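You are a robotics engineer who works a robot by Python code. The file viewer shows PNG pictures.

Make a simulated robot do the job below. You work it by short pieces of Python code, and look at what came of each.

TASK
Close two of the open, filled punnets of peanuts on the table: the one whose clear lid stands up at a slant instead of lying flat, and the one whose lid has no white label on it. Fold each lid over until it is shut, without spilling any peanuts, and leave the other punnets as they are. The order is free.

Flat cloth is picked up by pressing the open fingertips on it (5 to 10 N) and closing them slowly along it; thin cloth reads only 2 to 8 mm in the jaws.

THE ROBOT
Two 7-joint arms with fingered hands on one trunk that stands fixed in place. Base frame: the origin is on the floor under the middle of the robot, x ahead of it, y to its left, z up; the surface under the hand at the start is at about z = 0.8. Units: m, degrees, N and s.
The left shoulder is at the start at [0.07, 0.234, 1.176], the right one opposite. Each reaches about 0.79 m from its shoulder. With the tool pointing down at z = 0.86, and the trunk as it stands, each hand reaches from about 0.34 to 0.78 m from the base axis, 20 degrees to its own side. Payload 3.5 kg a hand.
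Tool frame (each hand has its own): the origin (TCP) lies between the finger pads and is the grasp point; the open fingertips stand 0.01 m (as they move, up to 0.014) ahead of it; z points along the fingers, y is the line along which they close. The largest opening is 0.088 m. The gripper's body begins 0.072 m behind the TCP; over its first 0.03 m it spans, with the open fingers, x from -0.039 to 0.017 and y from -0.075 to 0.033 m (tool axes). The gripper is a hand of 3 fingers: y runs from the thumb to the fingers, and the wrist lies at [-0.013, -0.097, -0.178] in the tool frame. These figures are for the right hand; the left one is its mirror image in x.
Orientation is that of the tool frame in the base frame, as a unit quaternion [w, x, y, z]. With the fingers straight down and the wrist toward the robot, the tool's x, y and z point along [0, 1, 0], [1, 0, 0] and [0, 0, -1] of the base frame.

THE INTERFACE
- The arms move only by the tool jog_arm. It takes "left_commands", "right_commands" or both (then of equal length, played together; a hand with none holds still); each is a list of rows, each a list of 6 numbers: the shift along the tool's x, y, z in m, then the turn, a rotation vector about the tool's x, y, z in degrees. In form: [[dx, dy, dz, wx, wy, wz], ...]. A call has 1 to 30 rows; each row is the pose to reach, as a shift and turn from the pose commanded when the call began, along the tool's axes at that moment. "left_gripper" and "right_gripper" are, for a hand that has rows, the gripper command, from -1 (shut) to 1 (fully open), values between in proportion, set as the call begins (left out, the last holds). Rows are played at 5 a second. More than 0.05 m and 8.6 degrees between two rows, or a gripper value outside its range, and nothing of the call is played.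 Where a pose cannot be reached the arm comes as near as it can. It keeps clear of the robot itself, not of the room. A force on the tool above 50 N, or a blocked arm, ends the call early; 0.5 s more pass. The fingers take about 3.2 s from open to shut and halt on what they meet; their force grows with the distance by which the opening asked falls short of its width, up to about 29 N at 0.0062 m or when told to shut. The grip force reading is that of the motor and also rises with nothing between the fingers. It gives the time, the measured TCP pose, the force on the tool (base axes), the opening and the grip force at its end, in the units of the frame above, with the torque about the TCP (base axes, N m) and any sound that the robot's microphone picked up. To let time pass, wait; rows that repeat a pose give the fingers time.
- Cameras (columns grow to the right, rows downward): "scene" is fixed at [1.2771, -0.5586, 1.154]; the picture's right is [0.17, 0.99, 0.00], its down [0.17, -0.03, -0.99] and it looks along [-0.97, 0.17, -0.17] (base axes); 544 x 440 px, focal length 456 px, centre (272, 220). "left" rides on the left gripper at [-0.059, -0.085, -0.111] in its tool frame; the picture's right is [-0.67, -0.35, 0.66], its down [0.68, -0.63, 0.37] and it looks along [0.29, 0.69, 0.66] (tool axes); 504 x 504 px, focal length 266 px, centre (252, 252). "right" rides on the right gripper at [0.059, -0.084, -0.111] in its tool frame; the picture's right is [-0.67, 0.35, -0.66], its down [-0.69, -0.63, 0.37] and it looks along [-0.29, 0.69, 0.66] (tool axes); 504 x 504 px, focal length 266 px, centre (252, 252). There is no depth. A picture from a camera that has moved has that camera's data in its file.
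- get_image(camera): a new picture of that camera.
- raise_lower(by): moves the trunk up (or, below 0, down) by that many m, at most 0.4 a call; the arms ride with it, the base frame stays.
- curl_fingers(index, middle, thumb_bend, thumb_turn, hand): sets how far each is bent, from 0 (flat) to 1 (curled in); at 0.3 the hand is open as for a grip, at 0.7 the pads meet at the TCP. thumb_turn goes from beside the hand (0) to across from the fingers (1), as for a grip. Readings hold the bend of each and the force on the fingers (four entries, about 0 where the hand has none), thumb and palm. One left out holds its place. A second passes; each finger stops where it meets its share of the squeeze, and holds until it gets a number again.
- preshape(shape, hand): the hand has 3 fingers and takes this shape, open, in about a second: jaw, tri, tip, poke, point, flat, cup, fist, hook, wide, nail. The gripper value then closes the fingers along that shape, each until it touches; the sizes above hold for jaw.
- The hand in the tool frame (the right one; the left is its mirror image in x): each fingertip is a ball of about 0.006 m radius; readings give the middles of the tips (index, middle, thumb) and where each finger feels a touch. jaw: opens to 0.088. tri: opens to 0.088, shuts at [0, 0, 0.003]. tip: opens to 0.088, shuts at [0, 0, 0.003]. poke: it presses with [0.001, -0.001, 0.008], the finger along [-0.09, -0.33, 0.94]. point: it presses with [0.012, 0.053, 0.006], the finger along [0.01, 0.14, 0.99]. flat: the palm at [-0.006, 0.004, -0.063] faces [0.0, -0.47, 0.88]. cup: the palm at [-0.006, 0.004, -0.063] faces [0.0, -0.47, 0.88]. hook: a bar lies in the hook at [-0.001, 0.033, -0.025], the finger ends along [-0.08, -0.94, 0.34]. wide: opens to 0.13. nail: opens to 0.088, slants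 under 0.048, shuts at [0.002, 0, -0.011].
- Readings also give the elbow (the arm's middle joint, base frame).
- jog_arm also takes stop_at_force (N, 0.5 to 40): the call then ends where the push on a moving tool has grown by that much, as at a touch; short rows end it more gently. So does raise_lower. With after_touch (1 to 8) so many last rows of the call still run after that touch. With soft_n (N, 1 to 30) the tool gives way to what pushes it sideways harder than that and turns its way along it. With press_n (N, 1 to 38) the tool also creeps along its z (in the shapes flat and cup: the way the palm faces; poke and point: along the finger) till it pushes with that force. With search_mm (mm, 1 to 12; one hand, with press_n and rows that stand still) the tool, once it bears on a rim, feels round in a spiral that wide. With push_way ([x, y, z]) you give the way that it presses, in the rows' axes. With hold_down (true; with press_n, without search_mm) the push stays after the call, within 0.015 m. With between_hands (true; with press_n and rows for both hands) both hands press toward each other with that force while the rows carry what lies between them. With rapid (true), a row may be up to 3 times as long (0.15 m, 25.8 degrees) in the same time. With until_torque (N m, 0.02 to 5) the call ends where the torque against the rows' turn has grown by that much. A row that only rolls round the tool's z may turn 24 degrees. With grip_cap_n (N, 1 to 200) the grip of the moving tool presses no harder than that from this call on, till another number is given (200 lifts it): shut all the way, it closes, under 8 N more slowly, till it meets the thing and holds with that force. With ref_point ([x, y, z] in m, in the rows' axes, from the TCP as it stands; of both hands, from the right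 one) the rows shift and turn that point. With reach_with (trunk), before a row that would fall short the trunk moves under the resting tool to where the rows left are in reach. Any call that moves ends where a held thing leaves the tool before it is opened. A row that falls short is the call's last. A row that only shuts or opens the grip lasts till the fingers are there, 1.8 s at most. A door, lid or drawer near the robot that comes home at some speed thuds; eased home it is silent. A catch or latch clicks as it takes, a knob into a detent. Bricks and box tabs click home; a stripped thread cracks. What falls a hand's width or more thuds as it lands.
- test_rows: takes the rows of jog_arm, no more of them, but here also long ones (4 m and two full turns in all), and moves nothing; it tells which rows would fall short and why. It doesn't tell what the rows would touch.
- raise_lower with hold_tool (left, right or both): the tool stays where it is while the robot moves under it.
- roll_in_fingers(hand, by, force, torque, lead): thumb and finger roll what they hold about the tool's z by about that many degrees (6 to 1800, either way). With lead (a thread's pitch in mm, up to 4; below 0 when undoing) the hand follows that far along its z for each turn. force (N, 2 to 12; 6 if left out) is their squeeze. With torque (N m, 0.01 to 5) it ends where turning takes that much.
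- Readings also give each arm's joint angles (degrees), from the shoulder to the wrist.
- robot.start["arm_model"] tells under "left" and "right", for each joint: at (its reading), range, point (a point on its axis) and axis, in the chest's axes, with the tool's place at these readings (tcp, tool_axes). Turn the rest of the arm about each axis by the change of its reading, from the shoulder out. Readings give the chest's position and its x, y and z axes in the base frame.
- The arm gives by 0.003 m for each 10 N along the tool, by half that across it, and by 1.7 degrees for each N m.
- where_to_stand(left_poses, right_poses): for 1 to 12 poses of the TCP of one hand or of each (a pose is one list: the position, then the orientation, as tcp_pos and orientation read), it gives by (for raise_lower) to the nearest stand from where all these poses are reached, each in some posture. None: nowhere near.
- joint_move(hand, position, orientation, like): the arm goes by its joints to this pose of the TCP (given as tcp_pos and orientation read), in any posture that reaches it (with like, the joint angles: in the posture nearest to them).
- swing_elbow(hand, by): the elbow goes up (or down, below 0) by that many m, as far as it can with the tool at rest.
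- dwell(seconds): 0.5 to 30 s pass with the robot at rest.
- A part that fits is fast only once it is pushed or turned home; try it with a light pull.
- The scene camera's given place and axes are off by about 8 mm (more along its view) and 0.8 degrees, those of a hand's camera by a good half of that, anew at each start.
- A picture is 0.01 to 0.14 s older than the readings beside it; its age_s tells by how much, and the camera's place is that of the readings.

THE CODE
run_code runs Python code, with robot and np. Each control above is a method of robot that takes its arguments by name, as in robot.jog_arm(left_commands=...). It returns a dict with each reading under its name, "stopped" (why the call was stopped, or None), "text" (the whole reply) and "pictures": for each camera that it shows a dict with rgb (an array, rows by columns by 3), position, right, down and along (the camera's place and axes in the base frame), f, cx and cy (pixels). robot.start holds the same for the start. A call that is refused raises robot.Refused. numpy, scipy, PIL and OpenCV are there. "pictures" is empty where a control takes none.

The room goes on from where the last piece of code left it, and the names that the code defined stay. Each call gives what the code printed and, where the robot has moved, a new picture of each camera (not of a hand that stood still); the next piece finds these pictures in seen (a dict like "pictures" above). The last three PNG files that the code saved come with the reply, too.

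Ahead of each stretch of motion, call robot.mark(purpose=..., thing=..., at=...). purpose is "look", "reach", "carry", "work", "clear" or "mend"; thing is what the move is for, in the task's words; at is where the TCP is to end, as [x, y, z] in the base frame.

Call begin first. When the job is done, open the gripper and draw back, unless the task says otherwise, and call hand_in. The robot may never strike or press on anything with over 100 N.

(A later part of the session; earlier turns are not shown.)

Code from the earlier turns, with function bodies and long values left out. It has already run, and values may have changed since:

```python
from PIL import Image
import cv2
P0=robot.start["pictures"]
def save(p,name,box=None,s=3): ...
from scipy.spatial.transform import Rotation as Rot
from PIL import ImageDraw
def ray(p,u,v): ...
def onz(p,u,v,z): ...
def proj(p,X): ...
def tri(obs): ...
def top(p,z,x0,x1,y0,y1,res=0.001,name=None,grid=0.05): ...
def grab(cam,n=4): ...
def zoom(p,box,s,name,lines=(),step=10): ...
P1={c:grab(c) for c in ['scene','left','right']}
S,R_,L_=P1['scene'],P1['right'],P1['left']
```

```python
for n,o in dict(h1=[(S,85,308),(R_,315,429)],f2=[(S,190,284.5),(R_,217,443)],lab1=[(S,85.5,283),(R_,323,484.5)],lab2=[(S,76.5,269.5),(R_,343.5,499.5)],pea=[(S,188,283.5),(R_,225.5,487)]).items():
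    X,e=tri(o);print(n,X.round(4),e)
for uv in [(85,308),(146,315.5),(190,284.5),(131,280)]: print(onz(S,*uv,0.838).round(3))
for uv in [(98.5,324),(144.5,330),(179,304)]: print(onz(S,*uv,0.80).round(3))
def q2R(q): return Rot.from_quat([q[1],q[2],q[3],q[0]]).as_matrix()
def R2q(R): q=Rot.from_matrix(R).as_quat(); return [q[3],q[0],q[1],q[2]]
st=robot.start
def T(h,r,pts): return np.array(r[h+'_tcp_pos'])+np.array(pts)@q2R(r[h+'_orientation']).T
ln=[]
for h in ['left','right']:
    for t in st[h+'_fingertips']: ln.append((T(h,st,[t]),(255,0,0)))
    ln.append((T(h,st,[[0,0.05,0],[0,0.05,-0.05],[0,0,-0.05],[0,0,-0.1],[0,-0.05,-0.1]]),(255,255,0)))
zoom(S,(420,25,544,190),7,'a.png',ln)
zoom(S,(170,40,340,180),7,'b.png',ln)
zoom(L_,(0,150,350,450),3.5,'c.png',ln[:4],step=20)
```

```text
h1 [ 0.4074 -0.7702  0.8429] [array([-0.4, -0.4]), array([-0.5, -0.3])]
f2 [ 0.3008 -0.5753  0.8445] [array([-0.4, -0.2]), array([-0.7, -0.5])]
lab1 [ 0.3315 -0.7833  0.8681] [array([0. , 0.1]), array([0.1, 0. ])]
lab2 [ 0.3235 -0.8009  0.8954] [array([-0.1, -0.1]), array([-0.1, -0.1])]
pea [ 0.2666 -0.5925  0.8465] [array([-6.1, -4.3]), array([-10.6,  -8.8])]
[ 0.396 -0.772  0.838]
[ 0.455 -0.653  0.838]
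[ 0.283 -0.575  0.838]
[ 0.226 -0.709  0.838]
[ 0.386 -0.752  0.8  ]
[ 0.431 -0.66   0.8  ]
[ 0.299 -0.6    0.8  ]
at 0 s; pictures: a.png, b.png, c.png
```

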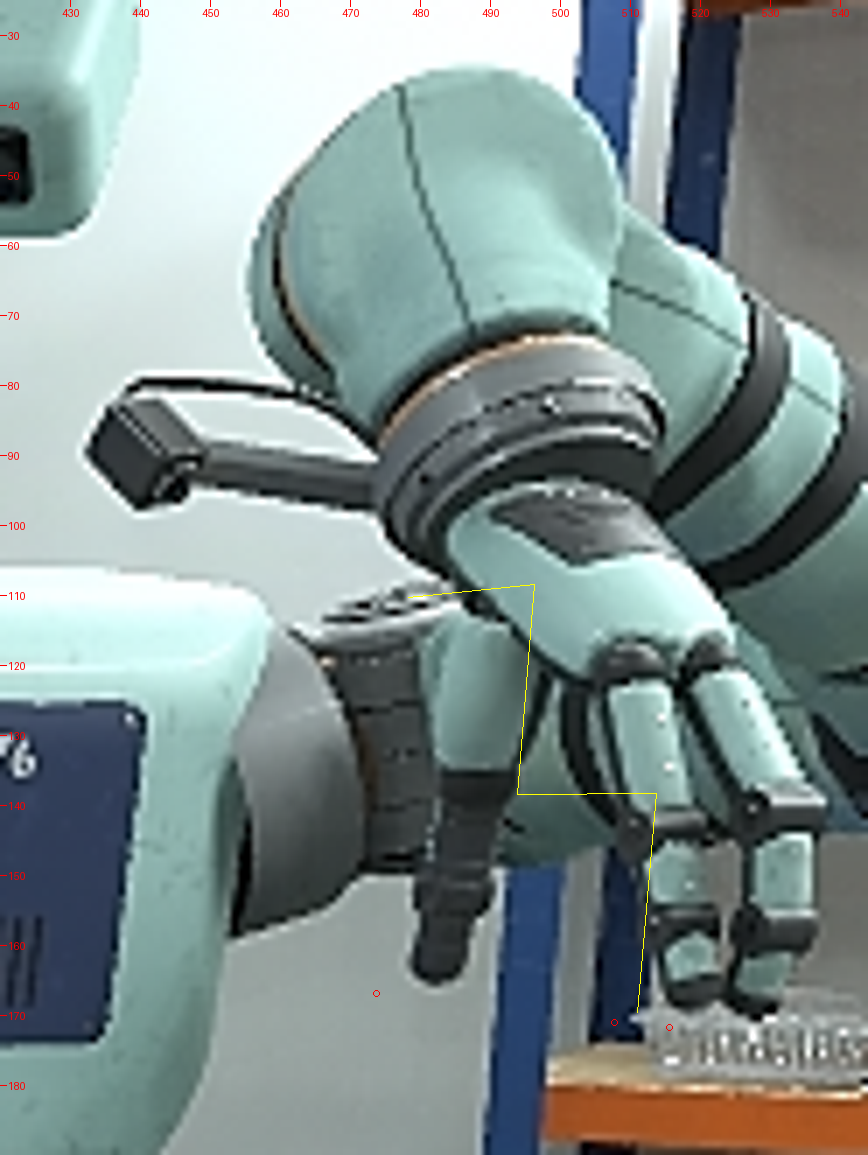

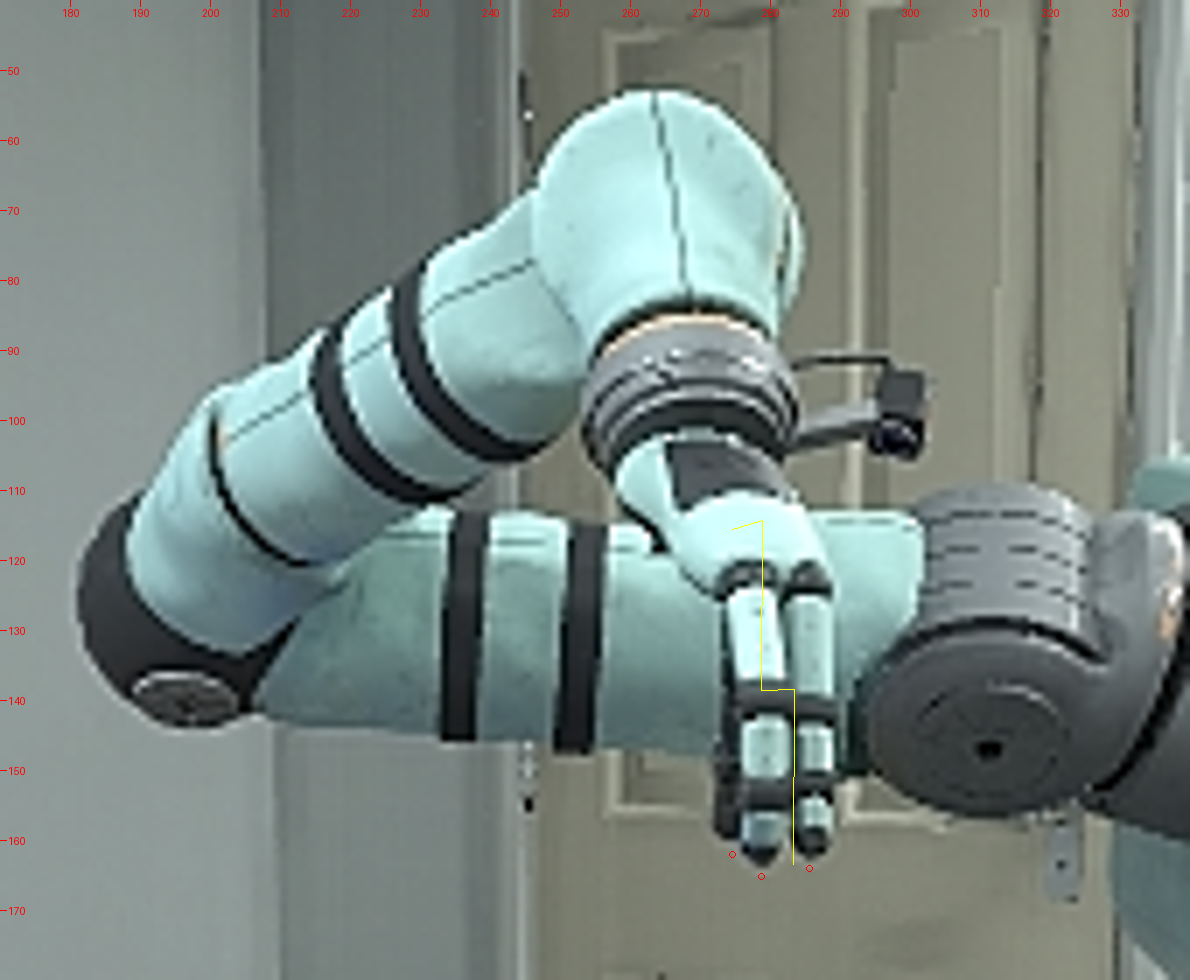

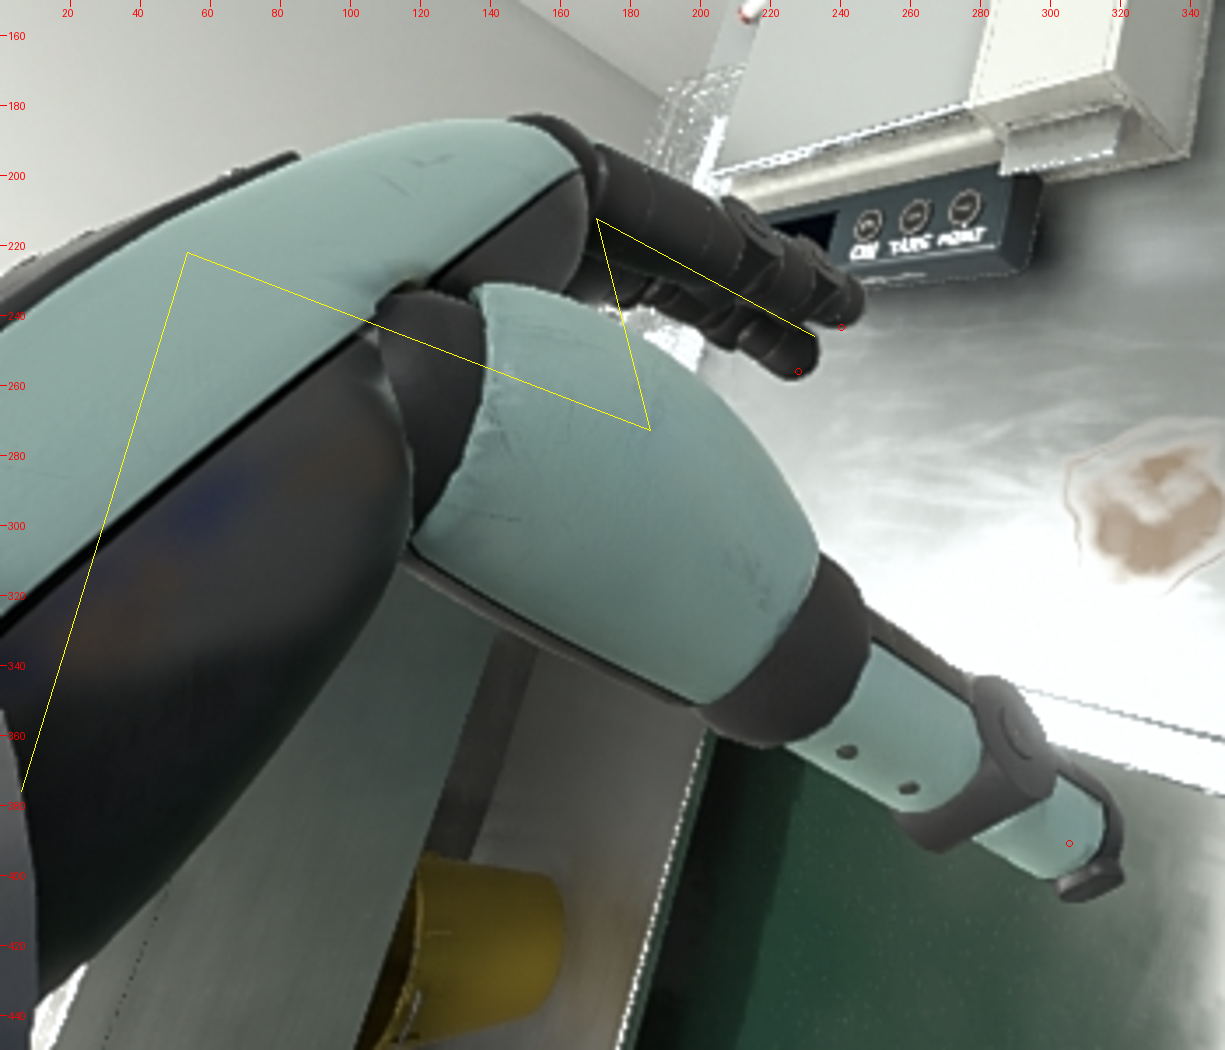

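```python
from scipy.optimize import least_squares
def adj(p,x):
    B=np.array([p['right'],p['down'],p['along']]).T
    B2=B@Rot.from_rotvec(x[3:6]).as_matrix()
    q=dict(p); q['position']=np.array(p['position'])+B@x[:3]; q['right'],q['down'],q['along']=B2.T
    return q
S['cam']='scene';R_['cam']='right';L_['cam']='left'
known=[(S,T('left',st,st['left_fingertips'][0]),(518.5,165.3),1),(S,T('left',st,st['left_fingertips'][1]),(527.5,166.5),1),(S,T('left',st,st['left_fingertips'][2]),(482.5,161.8),1),
 (S,T('right',st,st['right_fingertips'][0]),(285.8,159.5),1),(S,T('right',st,st['right_fingertips'][1]),(278.7,160.5),1),
 (L_,T('left',st,st['left_fingertips'][0]),(238.5,236),2.5),(L_,T('left',st,st['left_fingertips'][1]),(225.5,250),2.5),
 (R_,T('right',st,st['right_fingertips'][0]),(276,243),2.5),(R_,T('right',st,st['right_fingertips'][1]),(289,257),2.5)]
ties=dict(f1=[(S,413,394),(R_,221.5,158.5),(L_,434.5,134.5)],h1=[(S,456,358),(R_,167,133.5),(L_,413.5,213)],t1=[(S,491,326.5),(R_,97.5,96.5),(L_,389,298.5)],
  t2=[(S,396,300.5),(R_,84.5,175)],f2=[(S,308,349),(R_,224.5,223)],h2=[(S,358,323),(R_,166,204)],
  Bh1=[(S,85,308),(R_,315,429)],Bf2=[(S,190,284.5),(R_,217,443)],lab1=[(S,85.5,283),(R_,323,484.5)],lab2=[(S,76.5,269.5),(R_,343.5,499.5)],
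  b1=[(R_,166.5,28),(L_,248,214)],b3=[(R_,172,51),(L_,275.5,209)])
cams=['scene','right','left']
def bundle(verbose=True):
    names=list(ties)
    x0=np.r_[np.zeros(18),np.concatenate([tri(ties[n])[0] for n in names])]
    def res(x):
        C={c:x[6*i:6*i+6] for i,c in enumerate(cams)}
        r=[C['scene']/[.006,.006,.014,.01,.01,.01],C['right']/[.003,.003,.005,.006,.006,.006],C['left']/[.003,.003,.005,.006,.006,.006]]
        for p,X,uv,s in known: r.append((proj(adj(p,C[p['cam']]),X)-uv)/s)
        for i,n in enumerate(names):
            for p,u,v in ties[n]: r.append((proj(adj(p,C[p['cam']]),x[18+3*i:21+3*i])-[u,v])/1.2)
        return np.concatenate(r)
    s=least_squares(res,x0,loss='soft_l1',x_scale=0.01)
    C={c:s.x[6*i:6*i+6] for i,c in enumerate(cams)}
    if verbose:
        for c in cams: print(c,C[c].round(4))
        for p,X,uv,_ in known: print(p['cam'],(proj(adj(p,C[p['cam']]),X)-uv).round(1),end='; ')
        print()
        for n in names:
            X,e=tri([(adj(p,C[p['cam']]),u,v) for p,u,v in ties[n]]);print(n,X.round(4),[a.tolist() for a in e])
    return C
CAL=bundle()
def cal(p): return adj(p,CAL[p['cam']])
AM=robot.start['arm_model']
def fk(h,q,r=st):
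    m=AM[h];R=np.eye(3);t=np.zeros(3);pts=[]
    for i in range(7):
        p=np.array(m['point'][i]);a=np.array(m['axis'][i]);a/=np.linalg.norm(a)
        pts.append(R@p+t)
        Ri=Rot.from_rotvec(a*np.radians(q[i]-m['at'][i])).as_matrix()
        t=R@(p-Ri@p)+t;R=R@Ri
    Cx=np.array(r['chest axes']).T;c=np.array(r['chest position'])
    return c+Cx@(R@np.array(m['tcp'])+t),Cx@R@np.array(m['tool_axes']).T,c+np.array(pts)@Cx.T
print(fk('right',st['right_joint angles']))
def Rtool(head,tilt=0,roll=0):
    # heading of tool y (deg), tilt: fingers swung forward/up, roll about heading
    R0=np.array([[0,1,0],[1,0,0],[0,0,-1.]]).T
    return Rot.from_euler('z',head,degrees=True).as_matrix()@Rot.from_euler('y',-tilt,degrees=True).as_matrix()@R0@Rot.from_rotvec(np.radians(roll)*np.array([0,.7,.714])).as_matrix()
for h in ['left','right']:
  for head in [-55,-35,-15]:
    R=Rtool(head,15);tip=np.array([0,0.089,-0.016])
    poses=[list(np.array(p)-R@tip)+R2q(R) for p in [(0.535,-0.11,0.815),(0.615,-0.22,0.945),(0.69,-0.33,0.86)]]
    print(h,head,robot.where_to_stand(**{h+'_poses':poses})['text'])
```

```text
scene [ 0.0012  0.0008  0.0338 -0.0045 -0.0011  0.0023]
right [-0.0066 -0.0013 -0.0013  0.     -0.0026  0.0053]
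left [ 0.0012  0.0037  0.0016 -0.0037  0.0002 -0.0019]
scene [0.4 0.3]; scene [-0.2 -0.3]; scene [-0.3 -0.2]; scene [ 0.1 -0.1]; scene [0.2 0.1]; left [-0.1  1. ]; left [0.8 0. ]; right [-0.3 -0.3]; right [-2.2  0.1]; 
f1 [ 0.7656 -0.2948  0.8383] [[0.3, -0.7], [-0.3, 0.8], [-0.9, -0.4]]
h1 [ 0.6881 -0.1893  0.8371] [[0.7, -0.1], [0.4, 0.3], [0.4, 0.3]]
t1 [ 0.6136 -0.0852  0.8446] [[-0.8, 0.6], [-0.2, -1.1], [-0.0, 0.0]]
t2 [ 0.4764 -0.1856  0.8467] [[-0.1, 0.1], [-0.1, -0.2]]
f2 [ 0.6238 -0.392   0.8369] [[0.4, 0.0], [0.1, 0.2]]
h2 [ 0.5496 -0.2876  0.8396] [[-0.4, 0.1], [-0.2, -0.4]]
Bh1 [ 0.4017 -0.7584  0.8422] [[-0.1, -0.1], [-0.2, -0.1]]
Bf2 [ 0.2972 -0.5684  0.842 ] [[0.2, 0.1], [0.3, 0.2]]
lab1 [ 0.3268 -0.7717  0.8663] [[0.1, 0.2], [0.2, 0.1]]
lab2 [ 0.3189 -0.7888  0.8931] [[-0.1, -0.1], [-0.1, -0.1]]
b1 [0.9497 0.0151 0.8511] [[0.4, 0.0], [0.1, 0.4]]
b3 [ 0.8924 -0.0422  0.8525] [[-0.1, -0.0], [0.0, -0.1]]
(array([ 0.30865185, -0.37693709,  1.11006362]), array([[-2.14919188e-03,  1.00001142e+00,  3.72361012e-04],
       [ 1.00000233e+00,  2.12808458e-03, -5.24326769e-04],
       [-5.39657027e-04,  3.73344192e-04, -1.00001704e+00]]), array([[ 0.04658645, -0.1722872 ,  1.15697675],
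       [ 0.03510939, -0.23849946,  1.1623698 ],
       [ 0.01424868, -0.32641785,  1.16334819],
       [-0.01043686, -0.53696113,  1.1806084 ],
       [ 0.06976317, -0.50548906,  1.22259725],
       [ 0.211738  , -0.38975256,  1.28792191],
       [ 0.24479126, -0.38964065,  1.24402727]]))
left -55 by: -0.2
left -35 by: None
left -15 by: None
right -55 by: -0.2
right -35 by: -0.1
right -15 by: -0.1
at 0 s; pictures: scene
```

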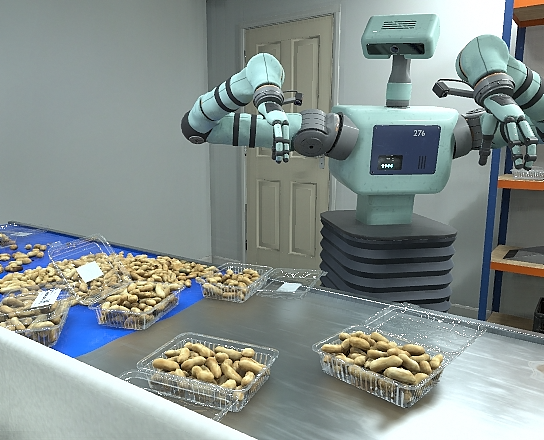

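```python
Z=np.array([0,0,1.])
class Pun:
    def __init__(s,h,nh,th,W=0.129,L=0.171,hd=0.02):
        s.h=np.array(h,float);s.nh=nh;s.th=th;s.W=W;s.L=L;s.hd=hd
    @property
    def n(s): return np.array([np.cos(np.radians(s.nh)),np.sin(np.radians(s.nh)),0])
    @property
    def a(s): return np.cross(Z,s.n)
    def pt(s,th,r,o=0,l=0):
        c,sn=np.cos(np.radians(th)),np.sin(np.radians(th))
        return s.h+r*(c*s.n+sn*Z)+o*(-sn*s.n+c*Z)+l*s.a
    def rect(s,th,o=0,m=0):
        return [s.pt(th,r,o,l) for r,l in [(m,-s.L/2+m),(s.W-m,-s.L/2+m),(s.W-m,s.L/2-m),(m,s.L/2-m),(m,-s.L/2+m)]]
    def lines(s,th=None):
        th=s.th if th is None else th
        return [(s.rect(0),(255,0,0)),(s.rect(th),(0,255,0)),(s.rect(th,s.hd,0.016),(255,255,0)),(s.rect(0,-0.036,0.016),(255,0,255))]
A=Pun((0.619,-0.2385,0.838),-54.6,176.5)
B=Pun((0.323,-0.722,0.842),65.8,125)
zoom(cal(S),(30,220,200,345),8,'a.png',B.lines())
zoom(cal(S),(300,290,500,420),7,'b.png',A.lines())
zoom(cal(L_),(374,115,504,330),6,'c.png',A.lines())
def rows_from(p0,R0,poses):
    return [list(map(float,np.r_[R0.T@(np.array(p)-p0),Rot.from_matrix(R0.T@R).as_rotvec(degrees=True)])) for p,R in poses]
last=st
def cur(h): return np.array(last[h+'_tcp_pos']),q2R(last[h+'_orientation'])
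tipF=np.array([0.0,0.089,-0.016])
for head in [-30,-15,0]:
  for tilt in [0,15]:
    R=Rtool(head,tilt)
    ps=[(B.pt(125,0.11,0.06)+[0,0,0.1]-R@tipF,R),(B.pt(125,0.11,0.06)-R@tipF,R)]+[(B.pt(t,0.105,0.026)-R@tipF,R) for t in [120,90,60,30,0]]
    print('B',head,tilt,robot.test_rows(right_commands=rows_from(*cur('right'),ps))['text'])
for h in ['right','left']:
 for head in [-55,-35,-15,0]:
    R=Rtool(head,15)
    ps=[(A.pt(176,0.15,0.028)+[0,0,0.1]-R@tipF,R),(A.pt(176,0.15,0.028)-R@tipF,R)]+[(A.pt(t,0.105,0.026)-R@tipF,R) for t in [176,150,120,90,60,30,0]]
    print('A',h,head,robot.test_rows(**{h+'_commands':rows_from(*cur(h),ps)})['text'])
```

```text
B -30 0 every row is in reach
right fingertips at the last pose, as now bent (base frame): [[0.331, -0.601, 0.851], [0.325, -0.614, 0.85], [0.243, -0.556, 0.852]]
B -30 15 every row is in reach
right fingertips at the last pose, as now bent (base frame): [[0.337, -0.604, 0.842], [0.331, -0.617, 0.841], [0.251, -0.56, 0.817]]
B -15 0 every row is in reach
right fingertips at the last pose, as now bent (base frame): [[0.326, -0.61, 0.851], [0.323, -0.624, 0.85], [0.229, -0.589, 0.852]]
B -15 15 every row is in reach
right fingertips at the last pose, as now bent (base frame): [[0.332, -0.612, 0.842], [0.329, -0.626, 0.841], [0.238, -0.592, 0.817]]
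B 0 0 right hand would fall short: row 1, 2 (row 1: the arm is stretched; short by 0.007 m and 0.0 degrees; another posture of the arm reaches the last pose; with reach_with the robot looks for a place from which the rows are in reach)
right fingertips at the last pose, as now bent (base frame): [[0.323, -0.62, 0.851], [0.324, -0.634, 0.85], [0.224, -0.625, 0.852]]
B 0 15 right hand would fall short: row 1, 2 (row 1: the arm is stretched; short by 0.007 m and 0.0 degrees; another posture of the arm reaches the last pose; with reach_with the robot looks for a place from which the rows are in reach)
right fingertips at the last pose, as now bent (base frame): [[0.329, -0.62, 0.842], [0.331, -0.634, 0.841], [0.234, -0.625, 0.817]]
A right -55 right hand would fall short: row 1, 2, 3, 4, 5, 6, 7, 8, 9 (row 1: joint 1, 4 at its end (1 is at the shoulder); short by 0.376 m and 49.0 degrees; another posture of the arm reaches the last pose; with reach_with the robot looks for a place from which the rows are in reach)
right fingertips at the last pose, as now bent (base frame): [[0.662, -0.293, 0.838], [0.652, -0.302, 0.837], [0.603, -0.217, 0.813]]
A right -35 right hand would fall short: row 1, 2, 3, 4, 5, 6, 7, 8, 9 (row 1: joint 1, 4 at its end (1 is at the shoulder); short by 0.357 m and 33.0 degrees; another posture of the arm reaches the last pose; with reach_with the robot looks for a place from which the rows are in reach)
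right fingertips at the last pose, as now bent (base frame): [[0.653, -0.3, 0.838], [0.646, -0.312, 0.837], [0.571, -0.249, 0.813]]
A right -15 right hand would fall short: row 1, 2, 3, 4, 5, 6, 7, 8, 9 (row 1: joint 1, 4 at its end (1 is at the shoulder); short by 0.328 m and 18.0 degrees; another posture of the arm reaches the last pose; with reach_with the robot looks for a place from which the rows are in reach)
right fingertips at the last pose, as now bent (base frame): [[0.646, -0.31, 0.838], [0.644, -0.324, 0.837], [0.552, -0.29, 0.813]]
A right 0 right hand would fall short: row 1, 2, 3, 4, 5, 6, 7, 8, 9 (row 1: joint 1, 4 at its end (1 is at the shoulder); short by 0.303 m and 12.0 degrees; another posture of the arm reaches the last pose; with reach_with the robot looks for a place from which the rows are in reach)
right fingertips at the last pose, as now bent (base frame): [[0.644, -0.319, 0.838], [0.645, -0.333, 0.837], [0.548, -0.324, 0.813]]
A left -55 left hand would fall short: row 8, 9 (row 8: the arm is stretched; short by 0.021 m and 0.0 degrees; the last pose is in reach with the trunk moved by -0.2 m; with reach_with the robot looks for a place from which the rows are in reach)
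left fingertips at the last pose, as now bent (base frame): [[0.655, -0.298, 0.838], [0.667, -0.291, 0.838], [0.604, -0.216, 0.814]]
A left -35 left hand would fall short: row 8, 9 (row 8: the arm would meet the robot's body; short by 0.014 m and 0.0 degrees; the last pose is in reach with the trunk moved by -0.2 m; with reach_with the robot looks for a place from which the rows are in reach)
left fingertips at the last pose, as now bent (base frame): [[0.648, -0.307, 0.838], [0.657, -0.296, 0.838], [0.572, -0.248, 0.814]]
A left -15 left hand would fall short: row 8, 9 (row 8: the arm would meet the robot's body; short by 0.055 m and 0.0 degrees; no clear posture reaches the last pose from here; with reach_with the robot looks for a place from which the rows are in reach)
left fingertips at the last pose, as now bent (base frame): [[0.644, -0.319, 0.838], [0.649, -0.305, 0.838], [0.553, -0.289, 0.814]]
A left 0 left hand would fall short: row 7, 8, 9 (row 7: the arm would meet the robot's body; short by 0.056 m and 0.0 degrees; no clear posture reaches the last pose from here; with reach_with the robot looks for a place from which the rows are in reach)
left fingertips at the last pose, as now bent (base frame): [[0.644, -0.328, 0.839], [0.646, -0.314, 0.838], [0.549, -0.323, 0.814]]
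at 0 s; pictures: scene, a.png, b.png, c.png
```

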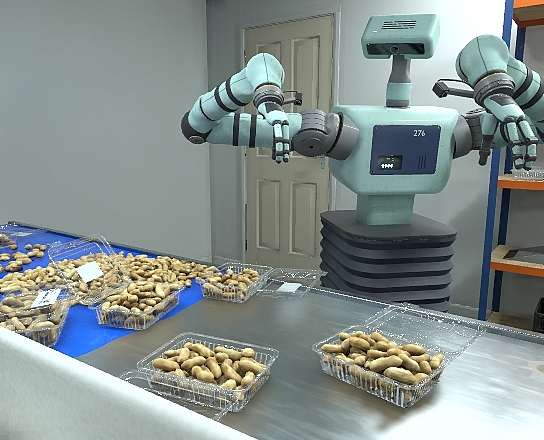

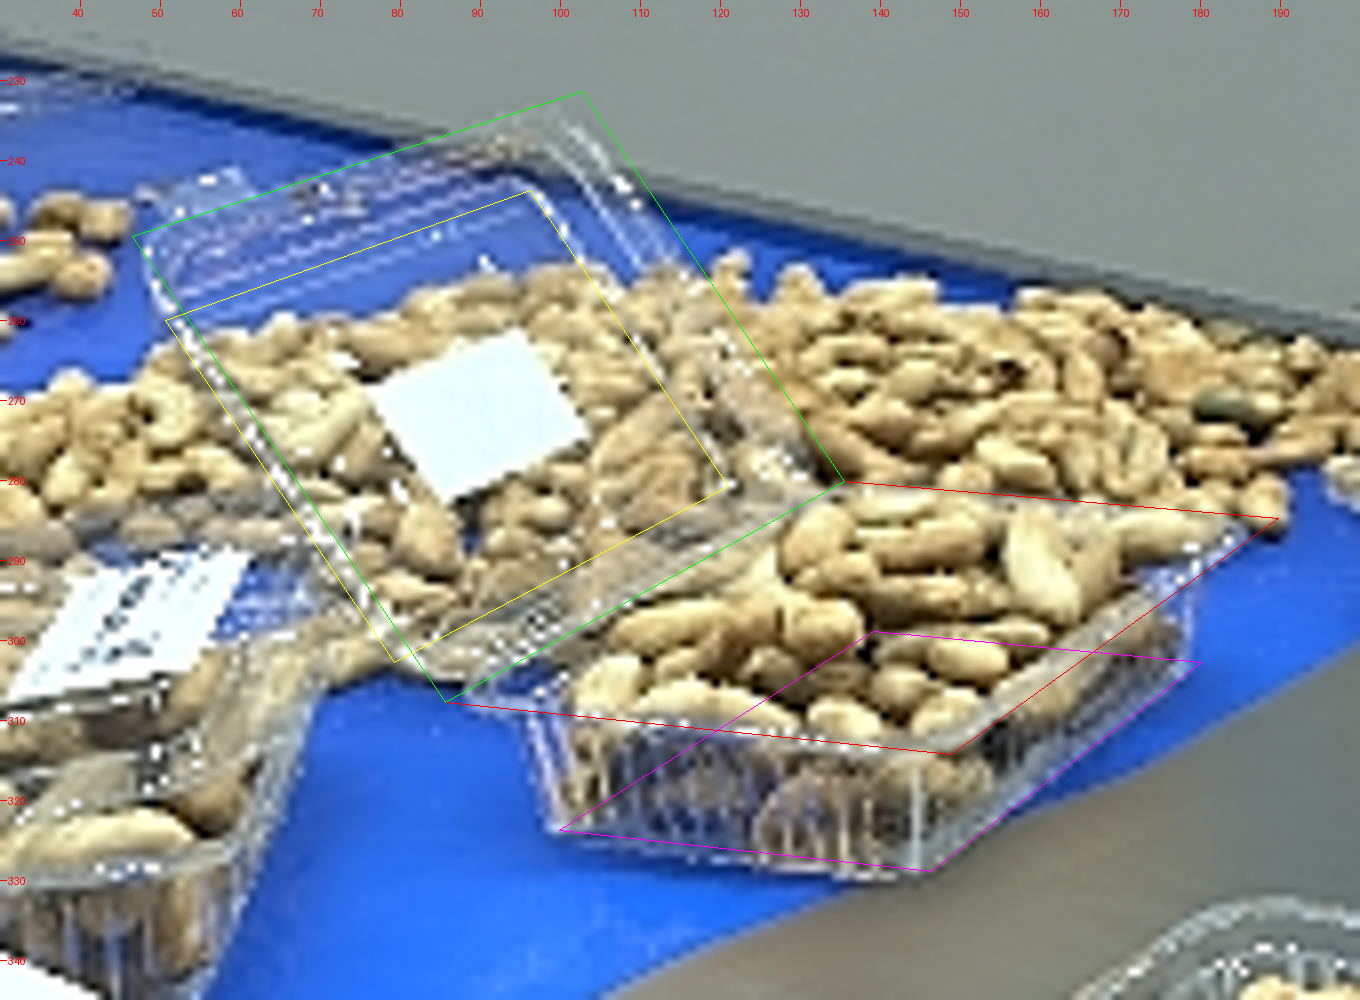

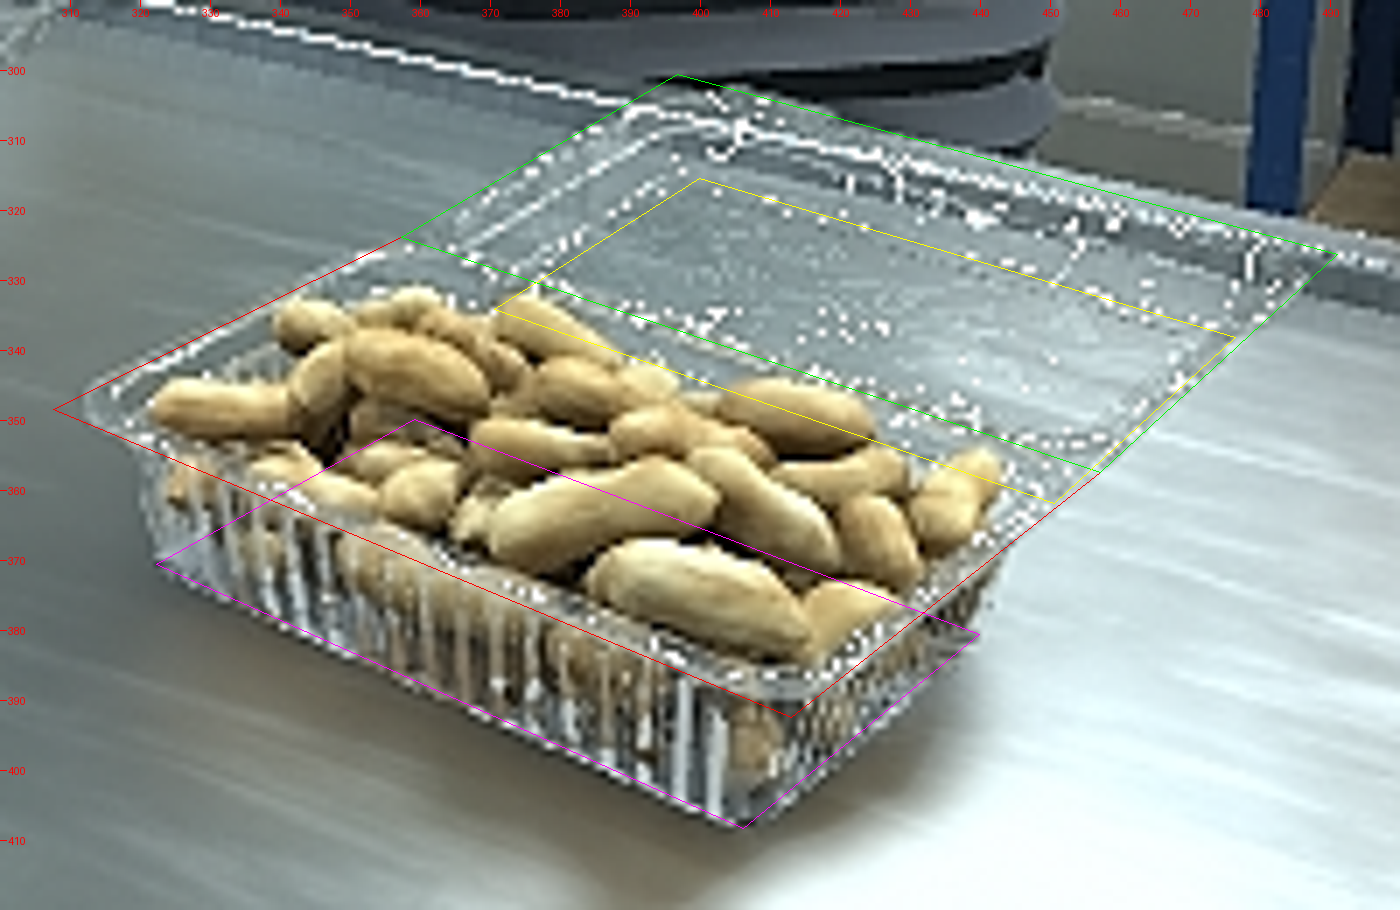

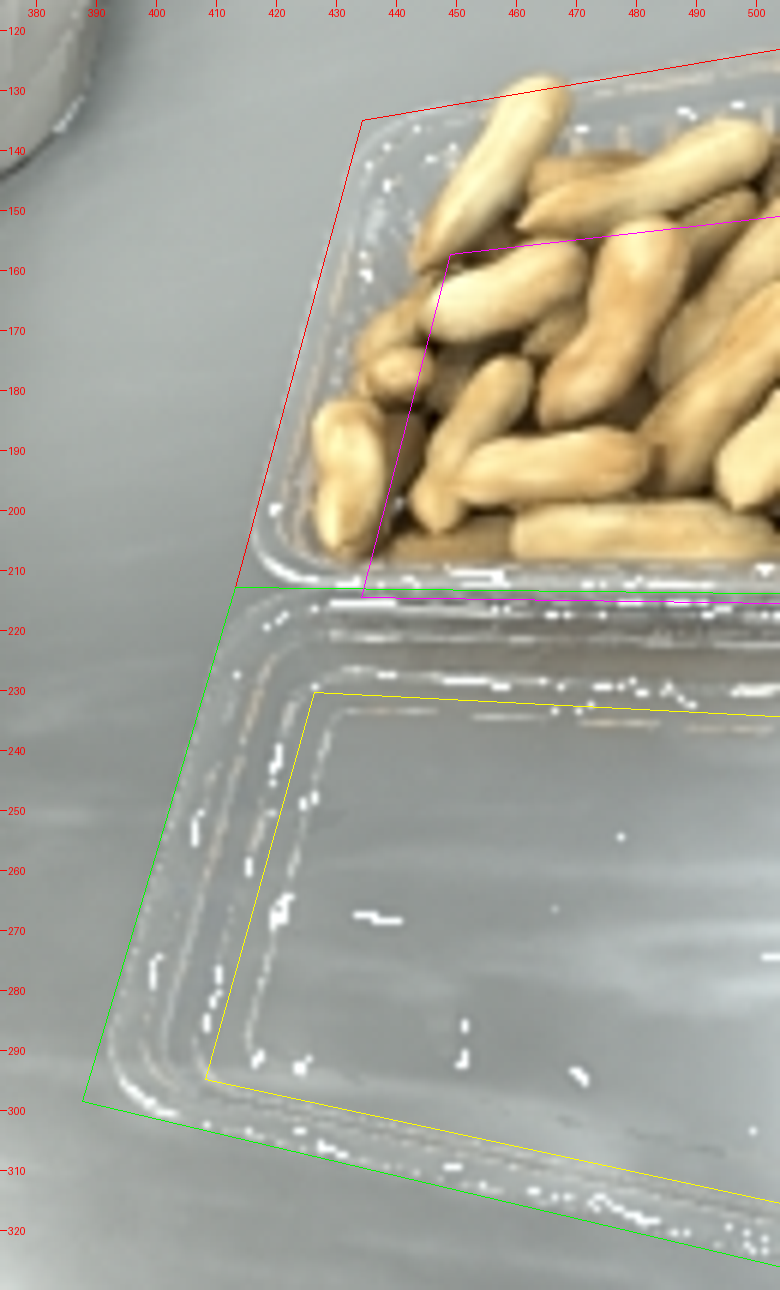

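```python
def show(r,h):
    print('t',r['time'],'stopped',r['stopped'])
    for k in ['tcp_pos','orientation','ft_force','wrist_torque','bend','finger forces','fingertips','joint angles','elbow']: print(' ',k,r[h+'_'+k])
    for k in r:
        if k not in st and k!='pictures': print(' *',k,r[k])
RB=Rtool(-15,10)
robot.mark(purpose='reach',thing='the punnet lid that stands up at a slant',at=[float(v) for v in (B.pt(125,0.10,0.05)-RB@tipF).round(3)])
last=robot.preshape(shape='flat',hand='right'); show(last,'right')
```

```text
t 0.9 stopped None
  tcp_pos [0.3134, -0.3796, 1.1089]
  orientation [0.0, 0.706, 0.708, 0.0]
  ft_force [0.2, -0.2, -0.2]
  wrist_torque [-0.02, -0.02, 0.02]
  bend [0.02, 0.04, 0.33, 0.19]
  finger forces [0.1, 0.0, 0.0, 0.1, 0.0, 0.1]
  fingertips [[0.0097, 0.0784, -0.017], [-0.0089, 0.0851, -0.0127], [0.0397, 0.0425, -0.0378]]
  joint angles [-37.2, 84.8, 73.3, 137.9, 121.0, -96.0, 66.1]
  elbow [-0.0073, -0.5377, 1.1787]
at 1 s; pictures: scene, right
```

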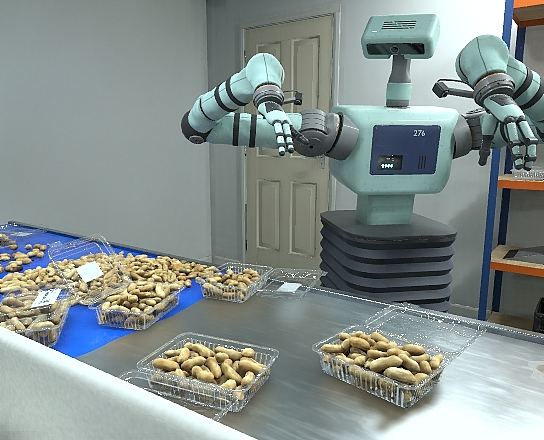

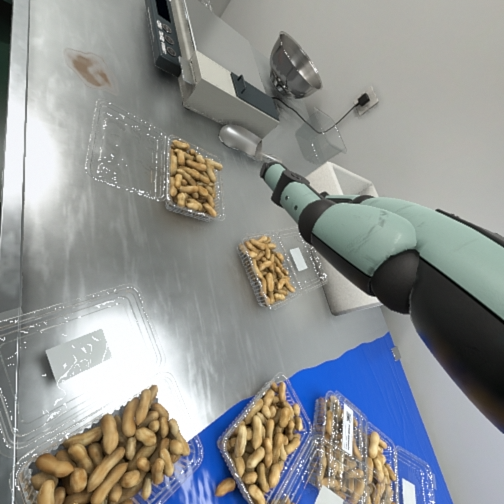

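```python
from scipy.interpolate import CubicSpline, PchipInterpolator
def handpts(h,r):
    m=np.array([1 if h=='right' else -1,1,1]);t=np.array(r[h+'_fingertips'])
    bases=np.array([[0.009,0.022,-0.078],[-0.009,0.024,-0.078],[0.012,-0.025,-0.085]])*m
    P=[];Rr=[];N=[]
    for i,(rb,nm) in enumerate([(0.010,'index'),(0.010,'middle'),(0.016,'thumb')]):
        for s in np.linspace(0,1,21):
            P.append(t[i]*(1-s)+bases[i]*s);Rr.append(0.0062*(1-s)+rb*s);N.append('%s%.2f'%(nm,s))
    for s in np.linspace(0,1,8):
        P.append(np.array([-0.003,0.005,-0.088])*m*(1-s)+np.array([-0.013,-0.097,-0.178])*m*s);Rr.append(0.024+0.026*s);N.append('palm%.1f'%s)
    P.append(np.array([0.059,-0.09,-0.12])*m);Rr.append(0.022);N.append('cam')
    return np.array(P),np.array(Rr),N
def sdlid(U,th,X):
    c,sn=np.cos(np.radians(th)),np.sin(np.radians(th));d=X-U.h
    r=d@(c*U.n+sn*Z);o=d@(-sn*U.n+c*Z);l=d@U.a
    best=np.full(len(X),9.)
    for m,o1 in [(0,0.002),(0.008,0.01),(0.012,U.hd)]:
        q=np.stack([abs(r-U.W/2)-(U.W/2-m),abs(l)-(U.L/2-m),abs(o-o1/2)-o1/2],-1)
        best=np.minimum(best,np.linalg.norm(np.maximum(q,0),axis=1)+np.minimum(q.max(1),0))
    return best
def gap(h,U,th,p,R):
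    P,Rr,N=handpts(h,last);s=sdlid(U,th,p+P@R.T)-Rr;i=s.argmin();return round(float(s[i]),4),N[i]
def pose(h,tip,ang):
    R=Rtool(*ang);return np.array(tip)-R@TIP[h],R
TIP={'right':np.array(last['right_fingertips'][1])}
def angB(th): return (-15,10*th/125,0.62*th)
for th in [125,110,90,70,50,30,15,0]:
    print(th,gap('right',B,th,*pose('right',B.pt(th,0.095,0.026),angB(th))))
def path(h,way,n,ease=True):
    W=np.array([np.r_[w[0],w[1]] for w in way],float)
    s=np.r_[0,np.cumsum(np.linalg.norm(np.diff(W[:,:3],axis=0),axis=1)**0.7)];s/=s[-1]
    f=PchipInterpolator(s,W);t=np.arange(1,n+1)/n
    if ease: t=0.35*t+0.65*(t*t*(3-2*t))
    return [pose(h,w[:3],w[3:]) for w in f(t)]
def steps(h,ps,p0=None):
    p0=p0 or CMD[h];q=[p0]+ps
    return max(np.linalg.norm(a[0]-b[0]) for a,b in zip(q,q[1:])).round(4),max(np.degrees(Rot.from_matrix(a[1].T@b[1]).magnitude()) for a,b in zip(q,q[1:])).round(1)
CMD={h:cur(h) for h in ['left','right']}
tip0=T('right',last,TIP['right'])
way=[(tip0,(0,0,0)),(B.h-0.03*B.n+0.19*Z,(-13,8,55)),(B.h-0.105*B.n+0.135*Z,angB(125)),(B.pt(125,0.105,0.05),angB(125))]
ps=path('right',way,22);print(steps('right',ps))
def camat(h,p,R):
    q=P1[h];R0=q2R(st[h+'_orientation']);p0=np.array(st[h+'_tcp_pos']);o=dict(q)
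    o['position']=p+R@R0.T@(np.array(q['position'])-p0)
    for k in ['right','down','along']: o[k]=R@R0.T@np.array(q[k])
    return o
for p,R in ps:
    c=camat('right',p,R)
    print((p+R@TIP['right']).round(3),gap('right',B,125,p,R),proj(c,np.array([B.pt(0,0.065),B.pt(125,0.13),B.h-0.1*B.n-0.03*Z])).round(0).tolist())
print(robot.test_rows(right_commands=rows_from(*CMD['right'],ps+[pose('right',B.pt(t,0.095,0.026),angB(t)) for t in [125,100,75,50,25,0]]))['text'])
```

```text
125 (-0.0161, 'index0.00')
110 (-0.0144, 'index0.00')
90 (-0.0121, 'index0.00')
70 (-0.0094, 'index0.00')
50 (-0.0057, 'index0.00')
30 (-0.0017, 'index0.00')
15 (-0.0002, 'middle0.00')
0 (-0.0002, 'middle0.00')
(np.float64(0.029), np.float64(8.2))
[ 0.395 -0.405  1.12 ] (0.4147, 'middle0.00') [[268.0, 425.0], [375.0, 520.0], [306.0, 510.0]]
[ 0.391 -0.427  1.117] (0.3955, 'middle0.00') [[270.0, 413.0], [379.0, 500.0], [311.0, 496.0]]
[ 0.386 -0.453  1.114] (0.372, 'middle0.00') [[270.0, 400.0], [384.0, 478.0], [317.0, 479.0]]
[ 0.38  -0.483  1.11 ] (0.345, 'middle0.00') [[269.0, 386.0], [387.0, 453.0], [323.0, 461.0]]
[ 0.373 -0.516  1.104] (0.3152, 'middle0.00') [[267.0, 371.0], [389.0, 427.0], [327.0, 442.0]]
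[ 0.366 -0.55   1.097] (0.2835, 'middle0.00') [[262.0, 358.0], [389.0, 401.0], [331.0, 423.0]]
[ 0.358 -0.584  1.09 ] (0.2506, 'middle0.00') [[256.0, 347.0], [387.0, 376.0], [333.0, 405.0]]
[ 0.35  -0.618  1.081] (0.2173, 'middle0.00') [[248.0, 337.0], [382.0, 353.0], [335.0, 388.0]]
[ 0.341 -0.651  1.071] (0.1848, 'middle0.00') [[239.0, 331.0], [375.0, 331.0], [334.0, 373.0]]
[ 0.332 -0.683  1.06 ] (0.1539, 'middle0.00') [[229.0, 328.0], [366.0, 313.0], [333.0, 360.0]]
[ 0.323 -0.712  1.049] (0.1253, 'middle0.00') [[219.0, 328.0], [354.0, 297.0], [331.0, 348.0]]
[ 0.315 -0.738  1.038] (0.0997, 'middle0.00') [[210.0, 330.0], [341.0, 284.0], [329.0, 339.0]]
[ 0.306 -0.762  1.026] (0.0774, 'middle0.00') [[202.0, 336.0], [326.0, 274.0], [326.0, 330.0]]
[ 0.295 -0.787  1.013] (0.0588, 'middle0.00') [[197.0, 345.0], [308.0, 267.0], [323.0, 321.0]]
[ 0.286 -0.806  0.998] (0.0477, 'middle0.00') [[193.0, 355.0], [291.0, 264.0], [321.0, 315.0]]
[ 0.28  -0.817  0.983] (0.0402, 'middle0.00') [[189.0, 360.0], [279.0, 260.0], [318.0, 310.0]]
[ 0.28  -0.818  0.968] (0.0301, 'middle0.00') [[183.0, 357.0], [274.0, 250.0], [317.0, 305.0]]
[ 0.28  -0.818  0.952] (0.0234, 'middle0.00') [[176.0, 353.0], [270.0, 238.0], [316.0, 299.0]]
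[ 0.28  -0.817  0.936] (0.0165, 'middle0.00') [[169.0, 349.0], [265.0, 224.0], [315.0, 293.0]]
[ 0.281 -0.816  0.921] (0.0129, 'index0.00') [[162.0, 344.0], [261.0, 210.0], [315.0, 286.0]]
[ 0.281 -0.815  0.909] (0.0063, 'index0.00') [[156.0, 340.0], [258.0, 196.0], [314.0, 280.0]]
[ 0.282 -0.814  0.899] (0.0065, 'index0.10') [[151.0, 337.0], [256.0, 184.0], [315.0, 276.0]]
every row is in reach
right fingertips at the last pose, as now bent (base frame): [[0.357, -0.615, 0.873], [0.359, -0.635, 0.869], [0.331, -0.576, 0.894]]
at 1 s; pictures: scene
```

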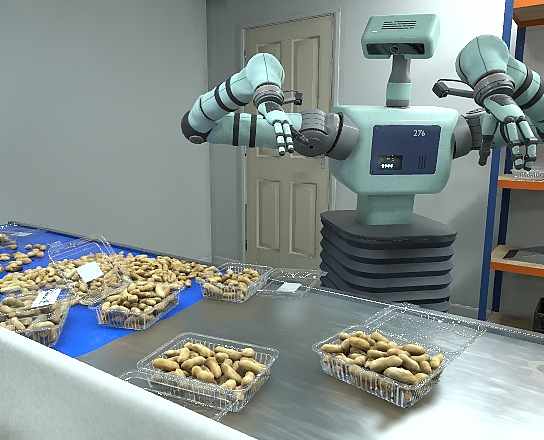

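```python
def go(h,ps,**kw):
    global last
    last=robot.jog_arm(**{h+'_commands':rows_from(*CMD[h],ps)},**kw)
    p,R=cur(h);err=np.linalg.norm(p-ps[-1][0])
    CMD[h]=ps[-1] if (last['stopped'] is None and 'press_n' not in kw) else (p,R)
    show(last,h);print(' err',(p-ps[-1][0]).round(4),np.degrees(Rot.from_matrix(R.T@ps[-1][1]).magnitude()).round(2),'tips',T(h,last,last[h+'_fingertips']).round(4).tolist())
    return last
way=[(tip0,(0,0,0)),(B.h-0.0*B.n+0.2*Z,(-12,8,60)),(B.h-0.112*B.n+0.15*Z,angB(125))]
ps=path('right',way,18);print(steps('right',ps),min(gap('right',B,125,*q) for q in ps))
go('right',ps)
def snap(*cs):
    out=[]
    for c in cs:
        p=grab(c,3);p['cam']=c;out.append(p)
    return out
S2,R2=snap('scene','right');r2=last
def tipl(h): return [(T(h,last,[t]),(0,255,255)) for t in last[h+'_fingertips']]
zoom(cal(R2),(0,0,504,504),2.6,'a.png',B.lines()+tipl('right'),step=50)
zoom(cal(S2),(0,120,240,345),5,'b.png',B.lines()+tipl('right'))
```

```text
(np.float64(0.0289), np.float64(7.2)) (0.0511, 'middle0.00')
t 5.6 stopped None
  tcp_pos [0.2481, -0.7449, 1.0178]
  orientation [-0.236, 0.864, 0.15, 0.418]
  ft_force [-0.4, -0.7, 0.0]
  wrist_torque [0.02, -0.02, 0.04]
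  bend [0.01, 0.0, 0.7, 0.0]
  finger forces [0.1, 0.0, 0.0, 0.0, 0.1, 0.0]
  fingertips [[0.0094, 0.0784, -0.018], [-0.0103, 0.0871, -0.0145], [0.0338, 0.0474, -0.039]]
  joint angles [-26.3, 60.7, 66.1, 68.2, 122.4, -86.5, 57.1]
  elbow [-0.051, -0.5088, 1.062]
 * right joints allow a turn about the tool's z of [70.0, -60.0]
 err [-0.0038  0.0001  0.0016] 0.08 tips [[0.2779, -0.8201, 1.0128], [0.2722, -0.8267, 0.9928], [0.2648, -0.8036, 1.0522]]
at 6 s; pictures: scene, right, a.png, b.png
```

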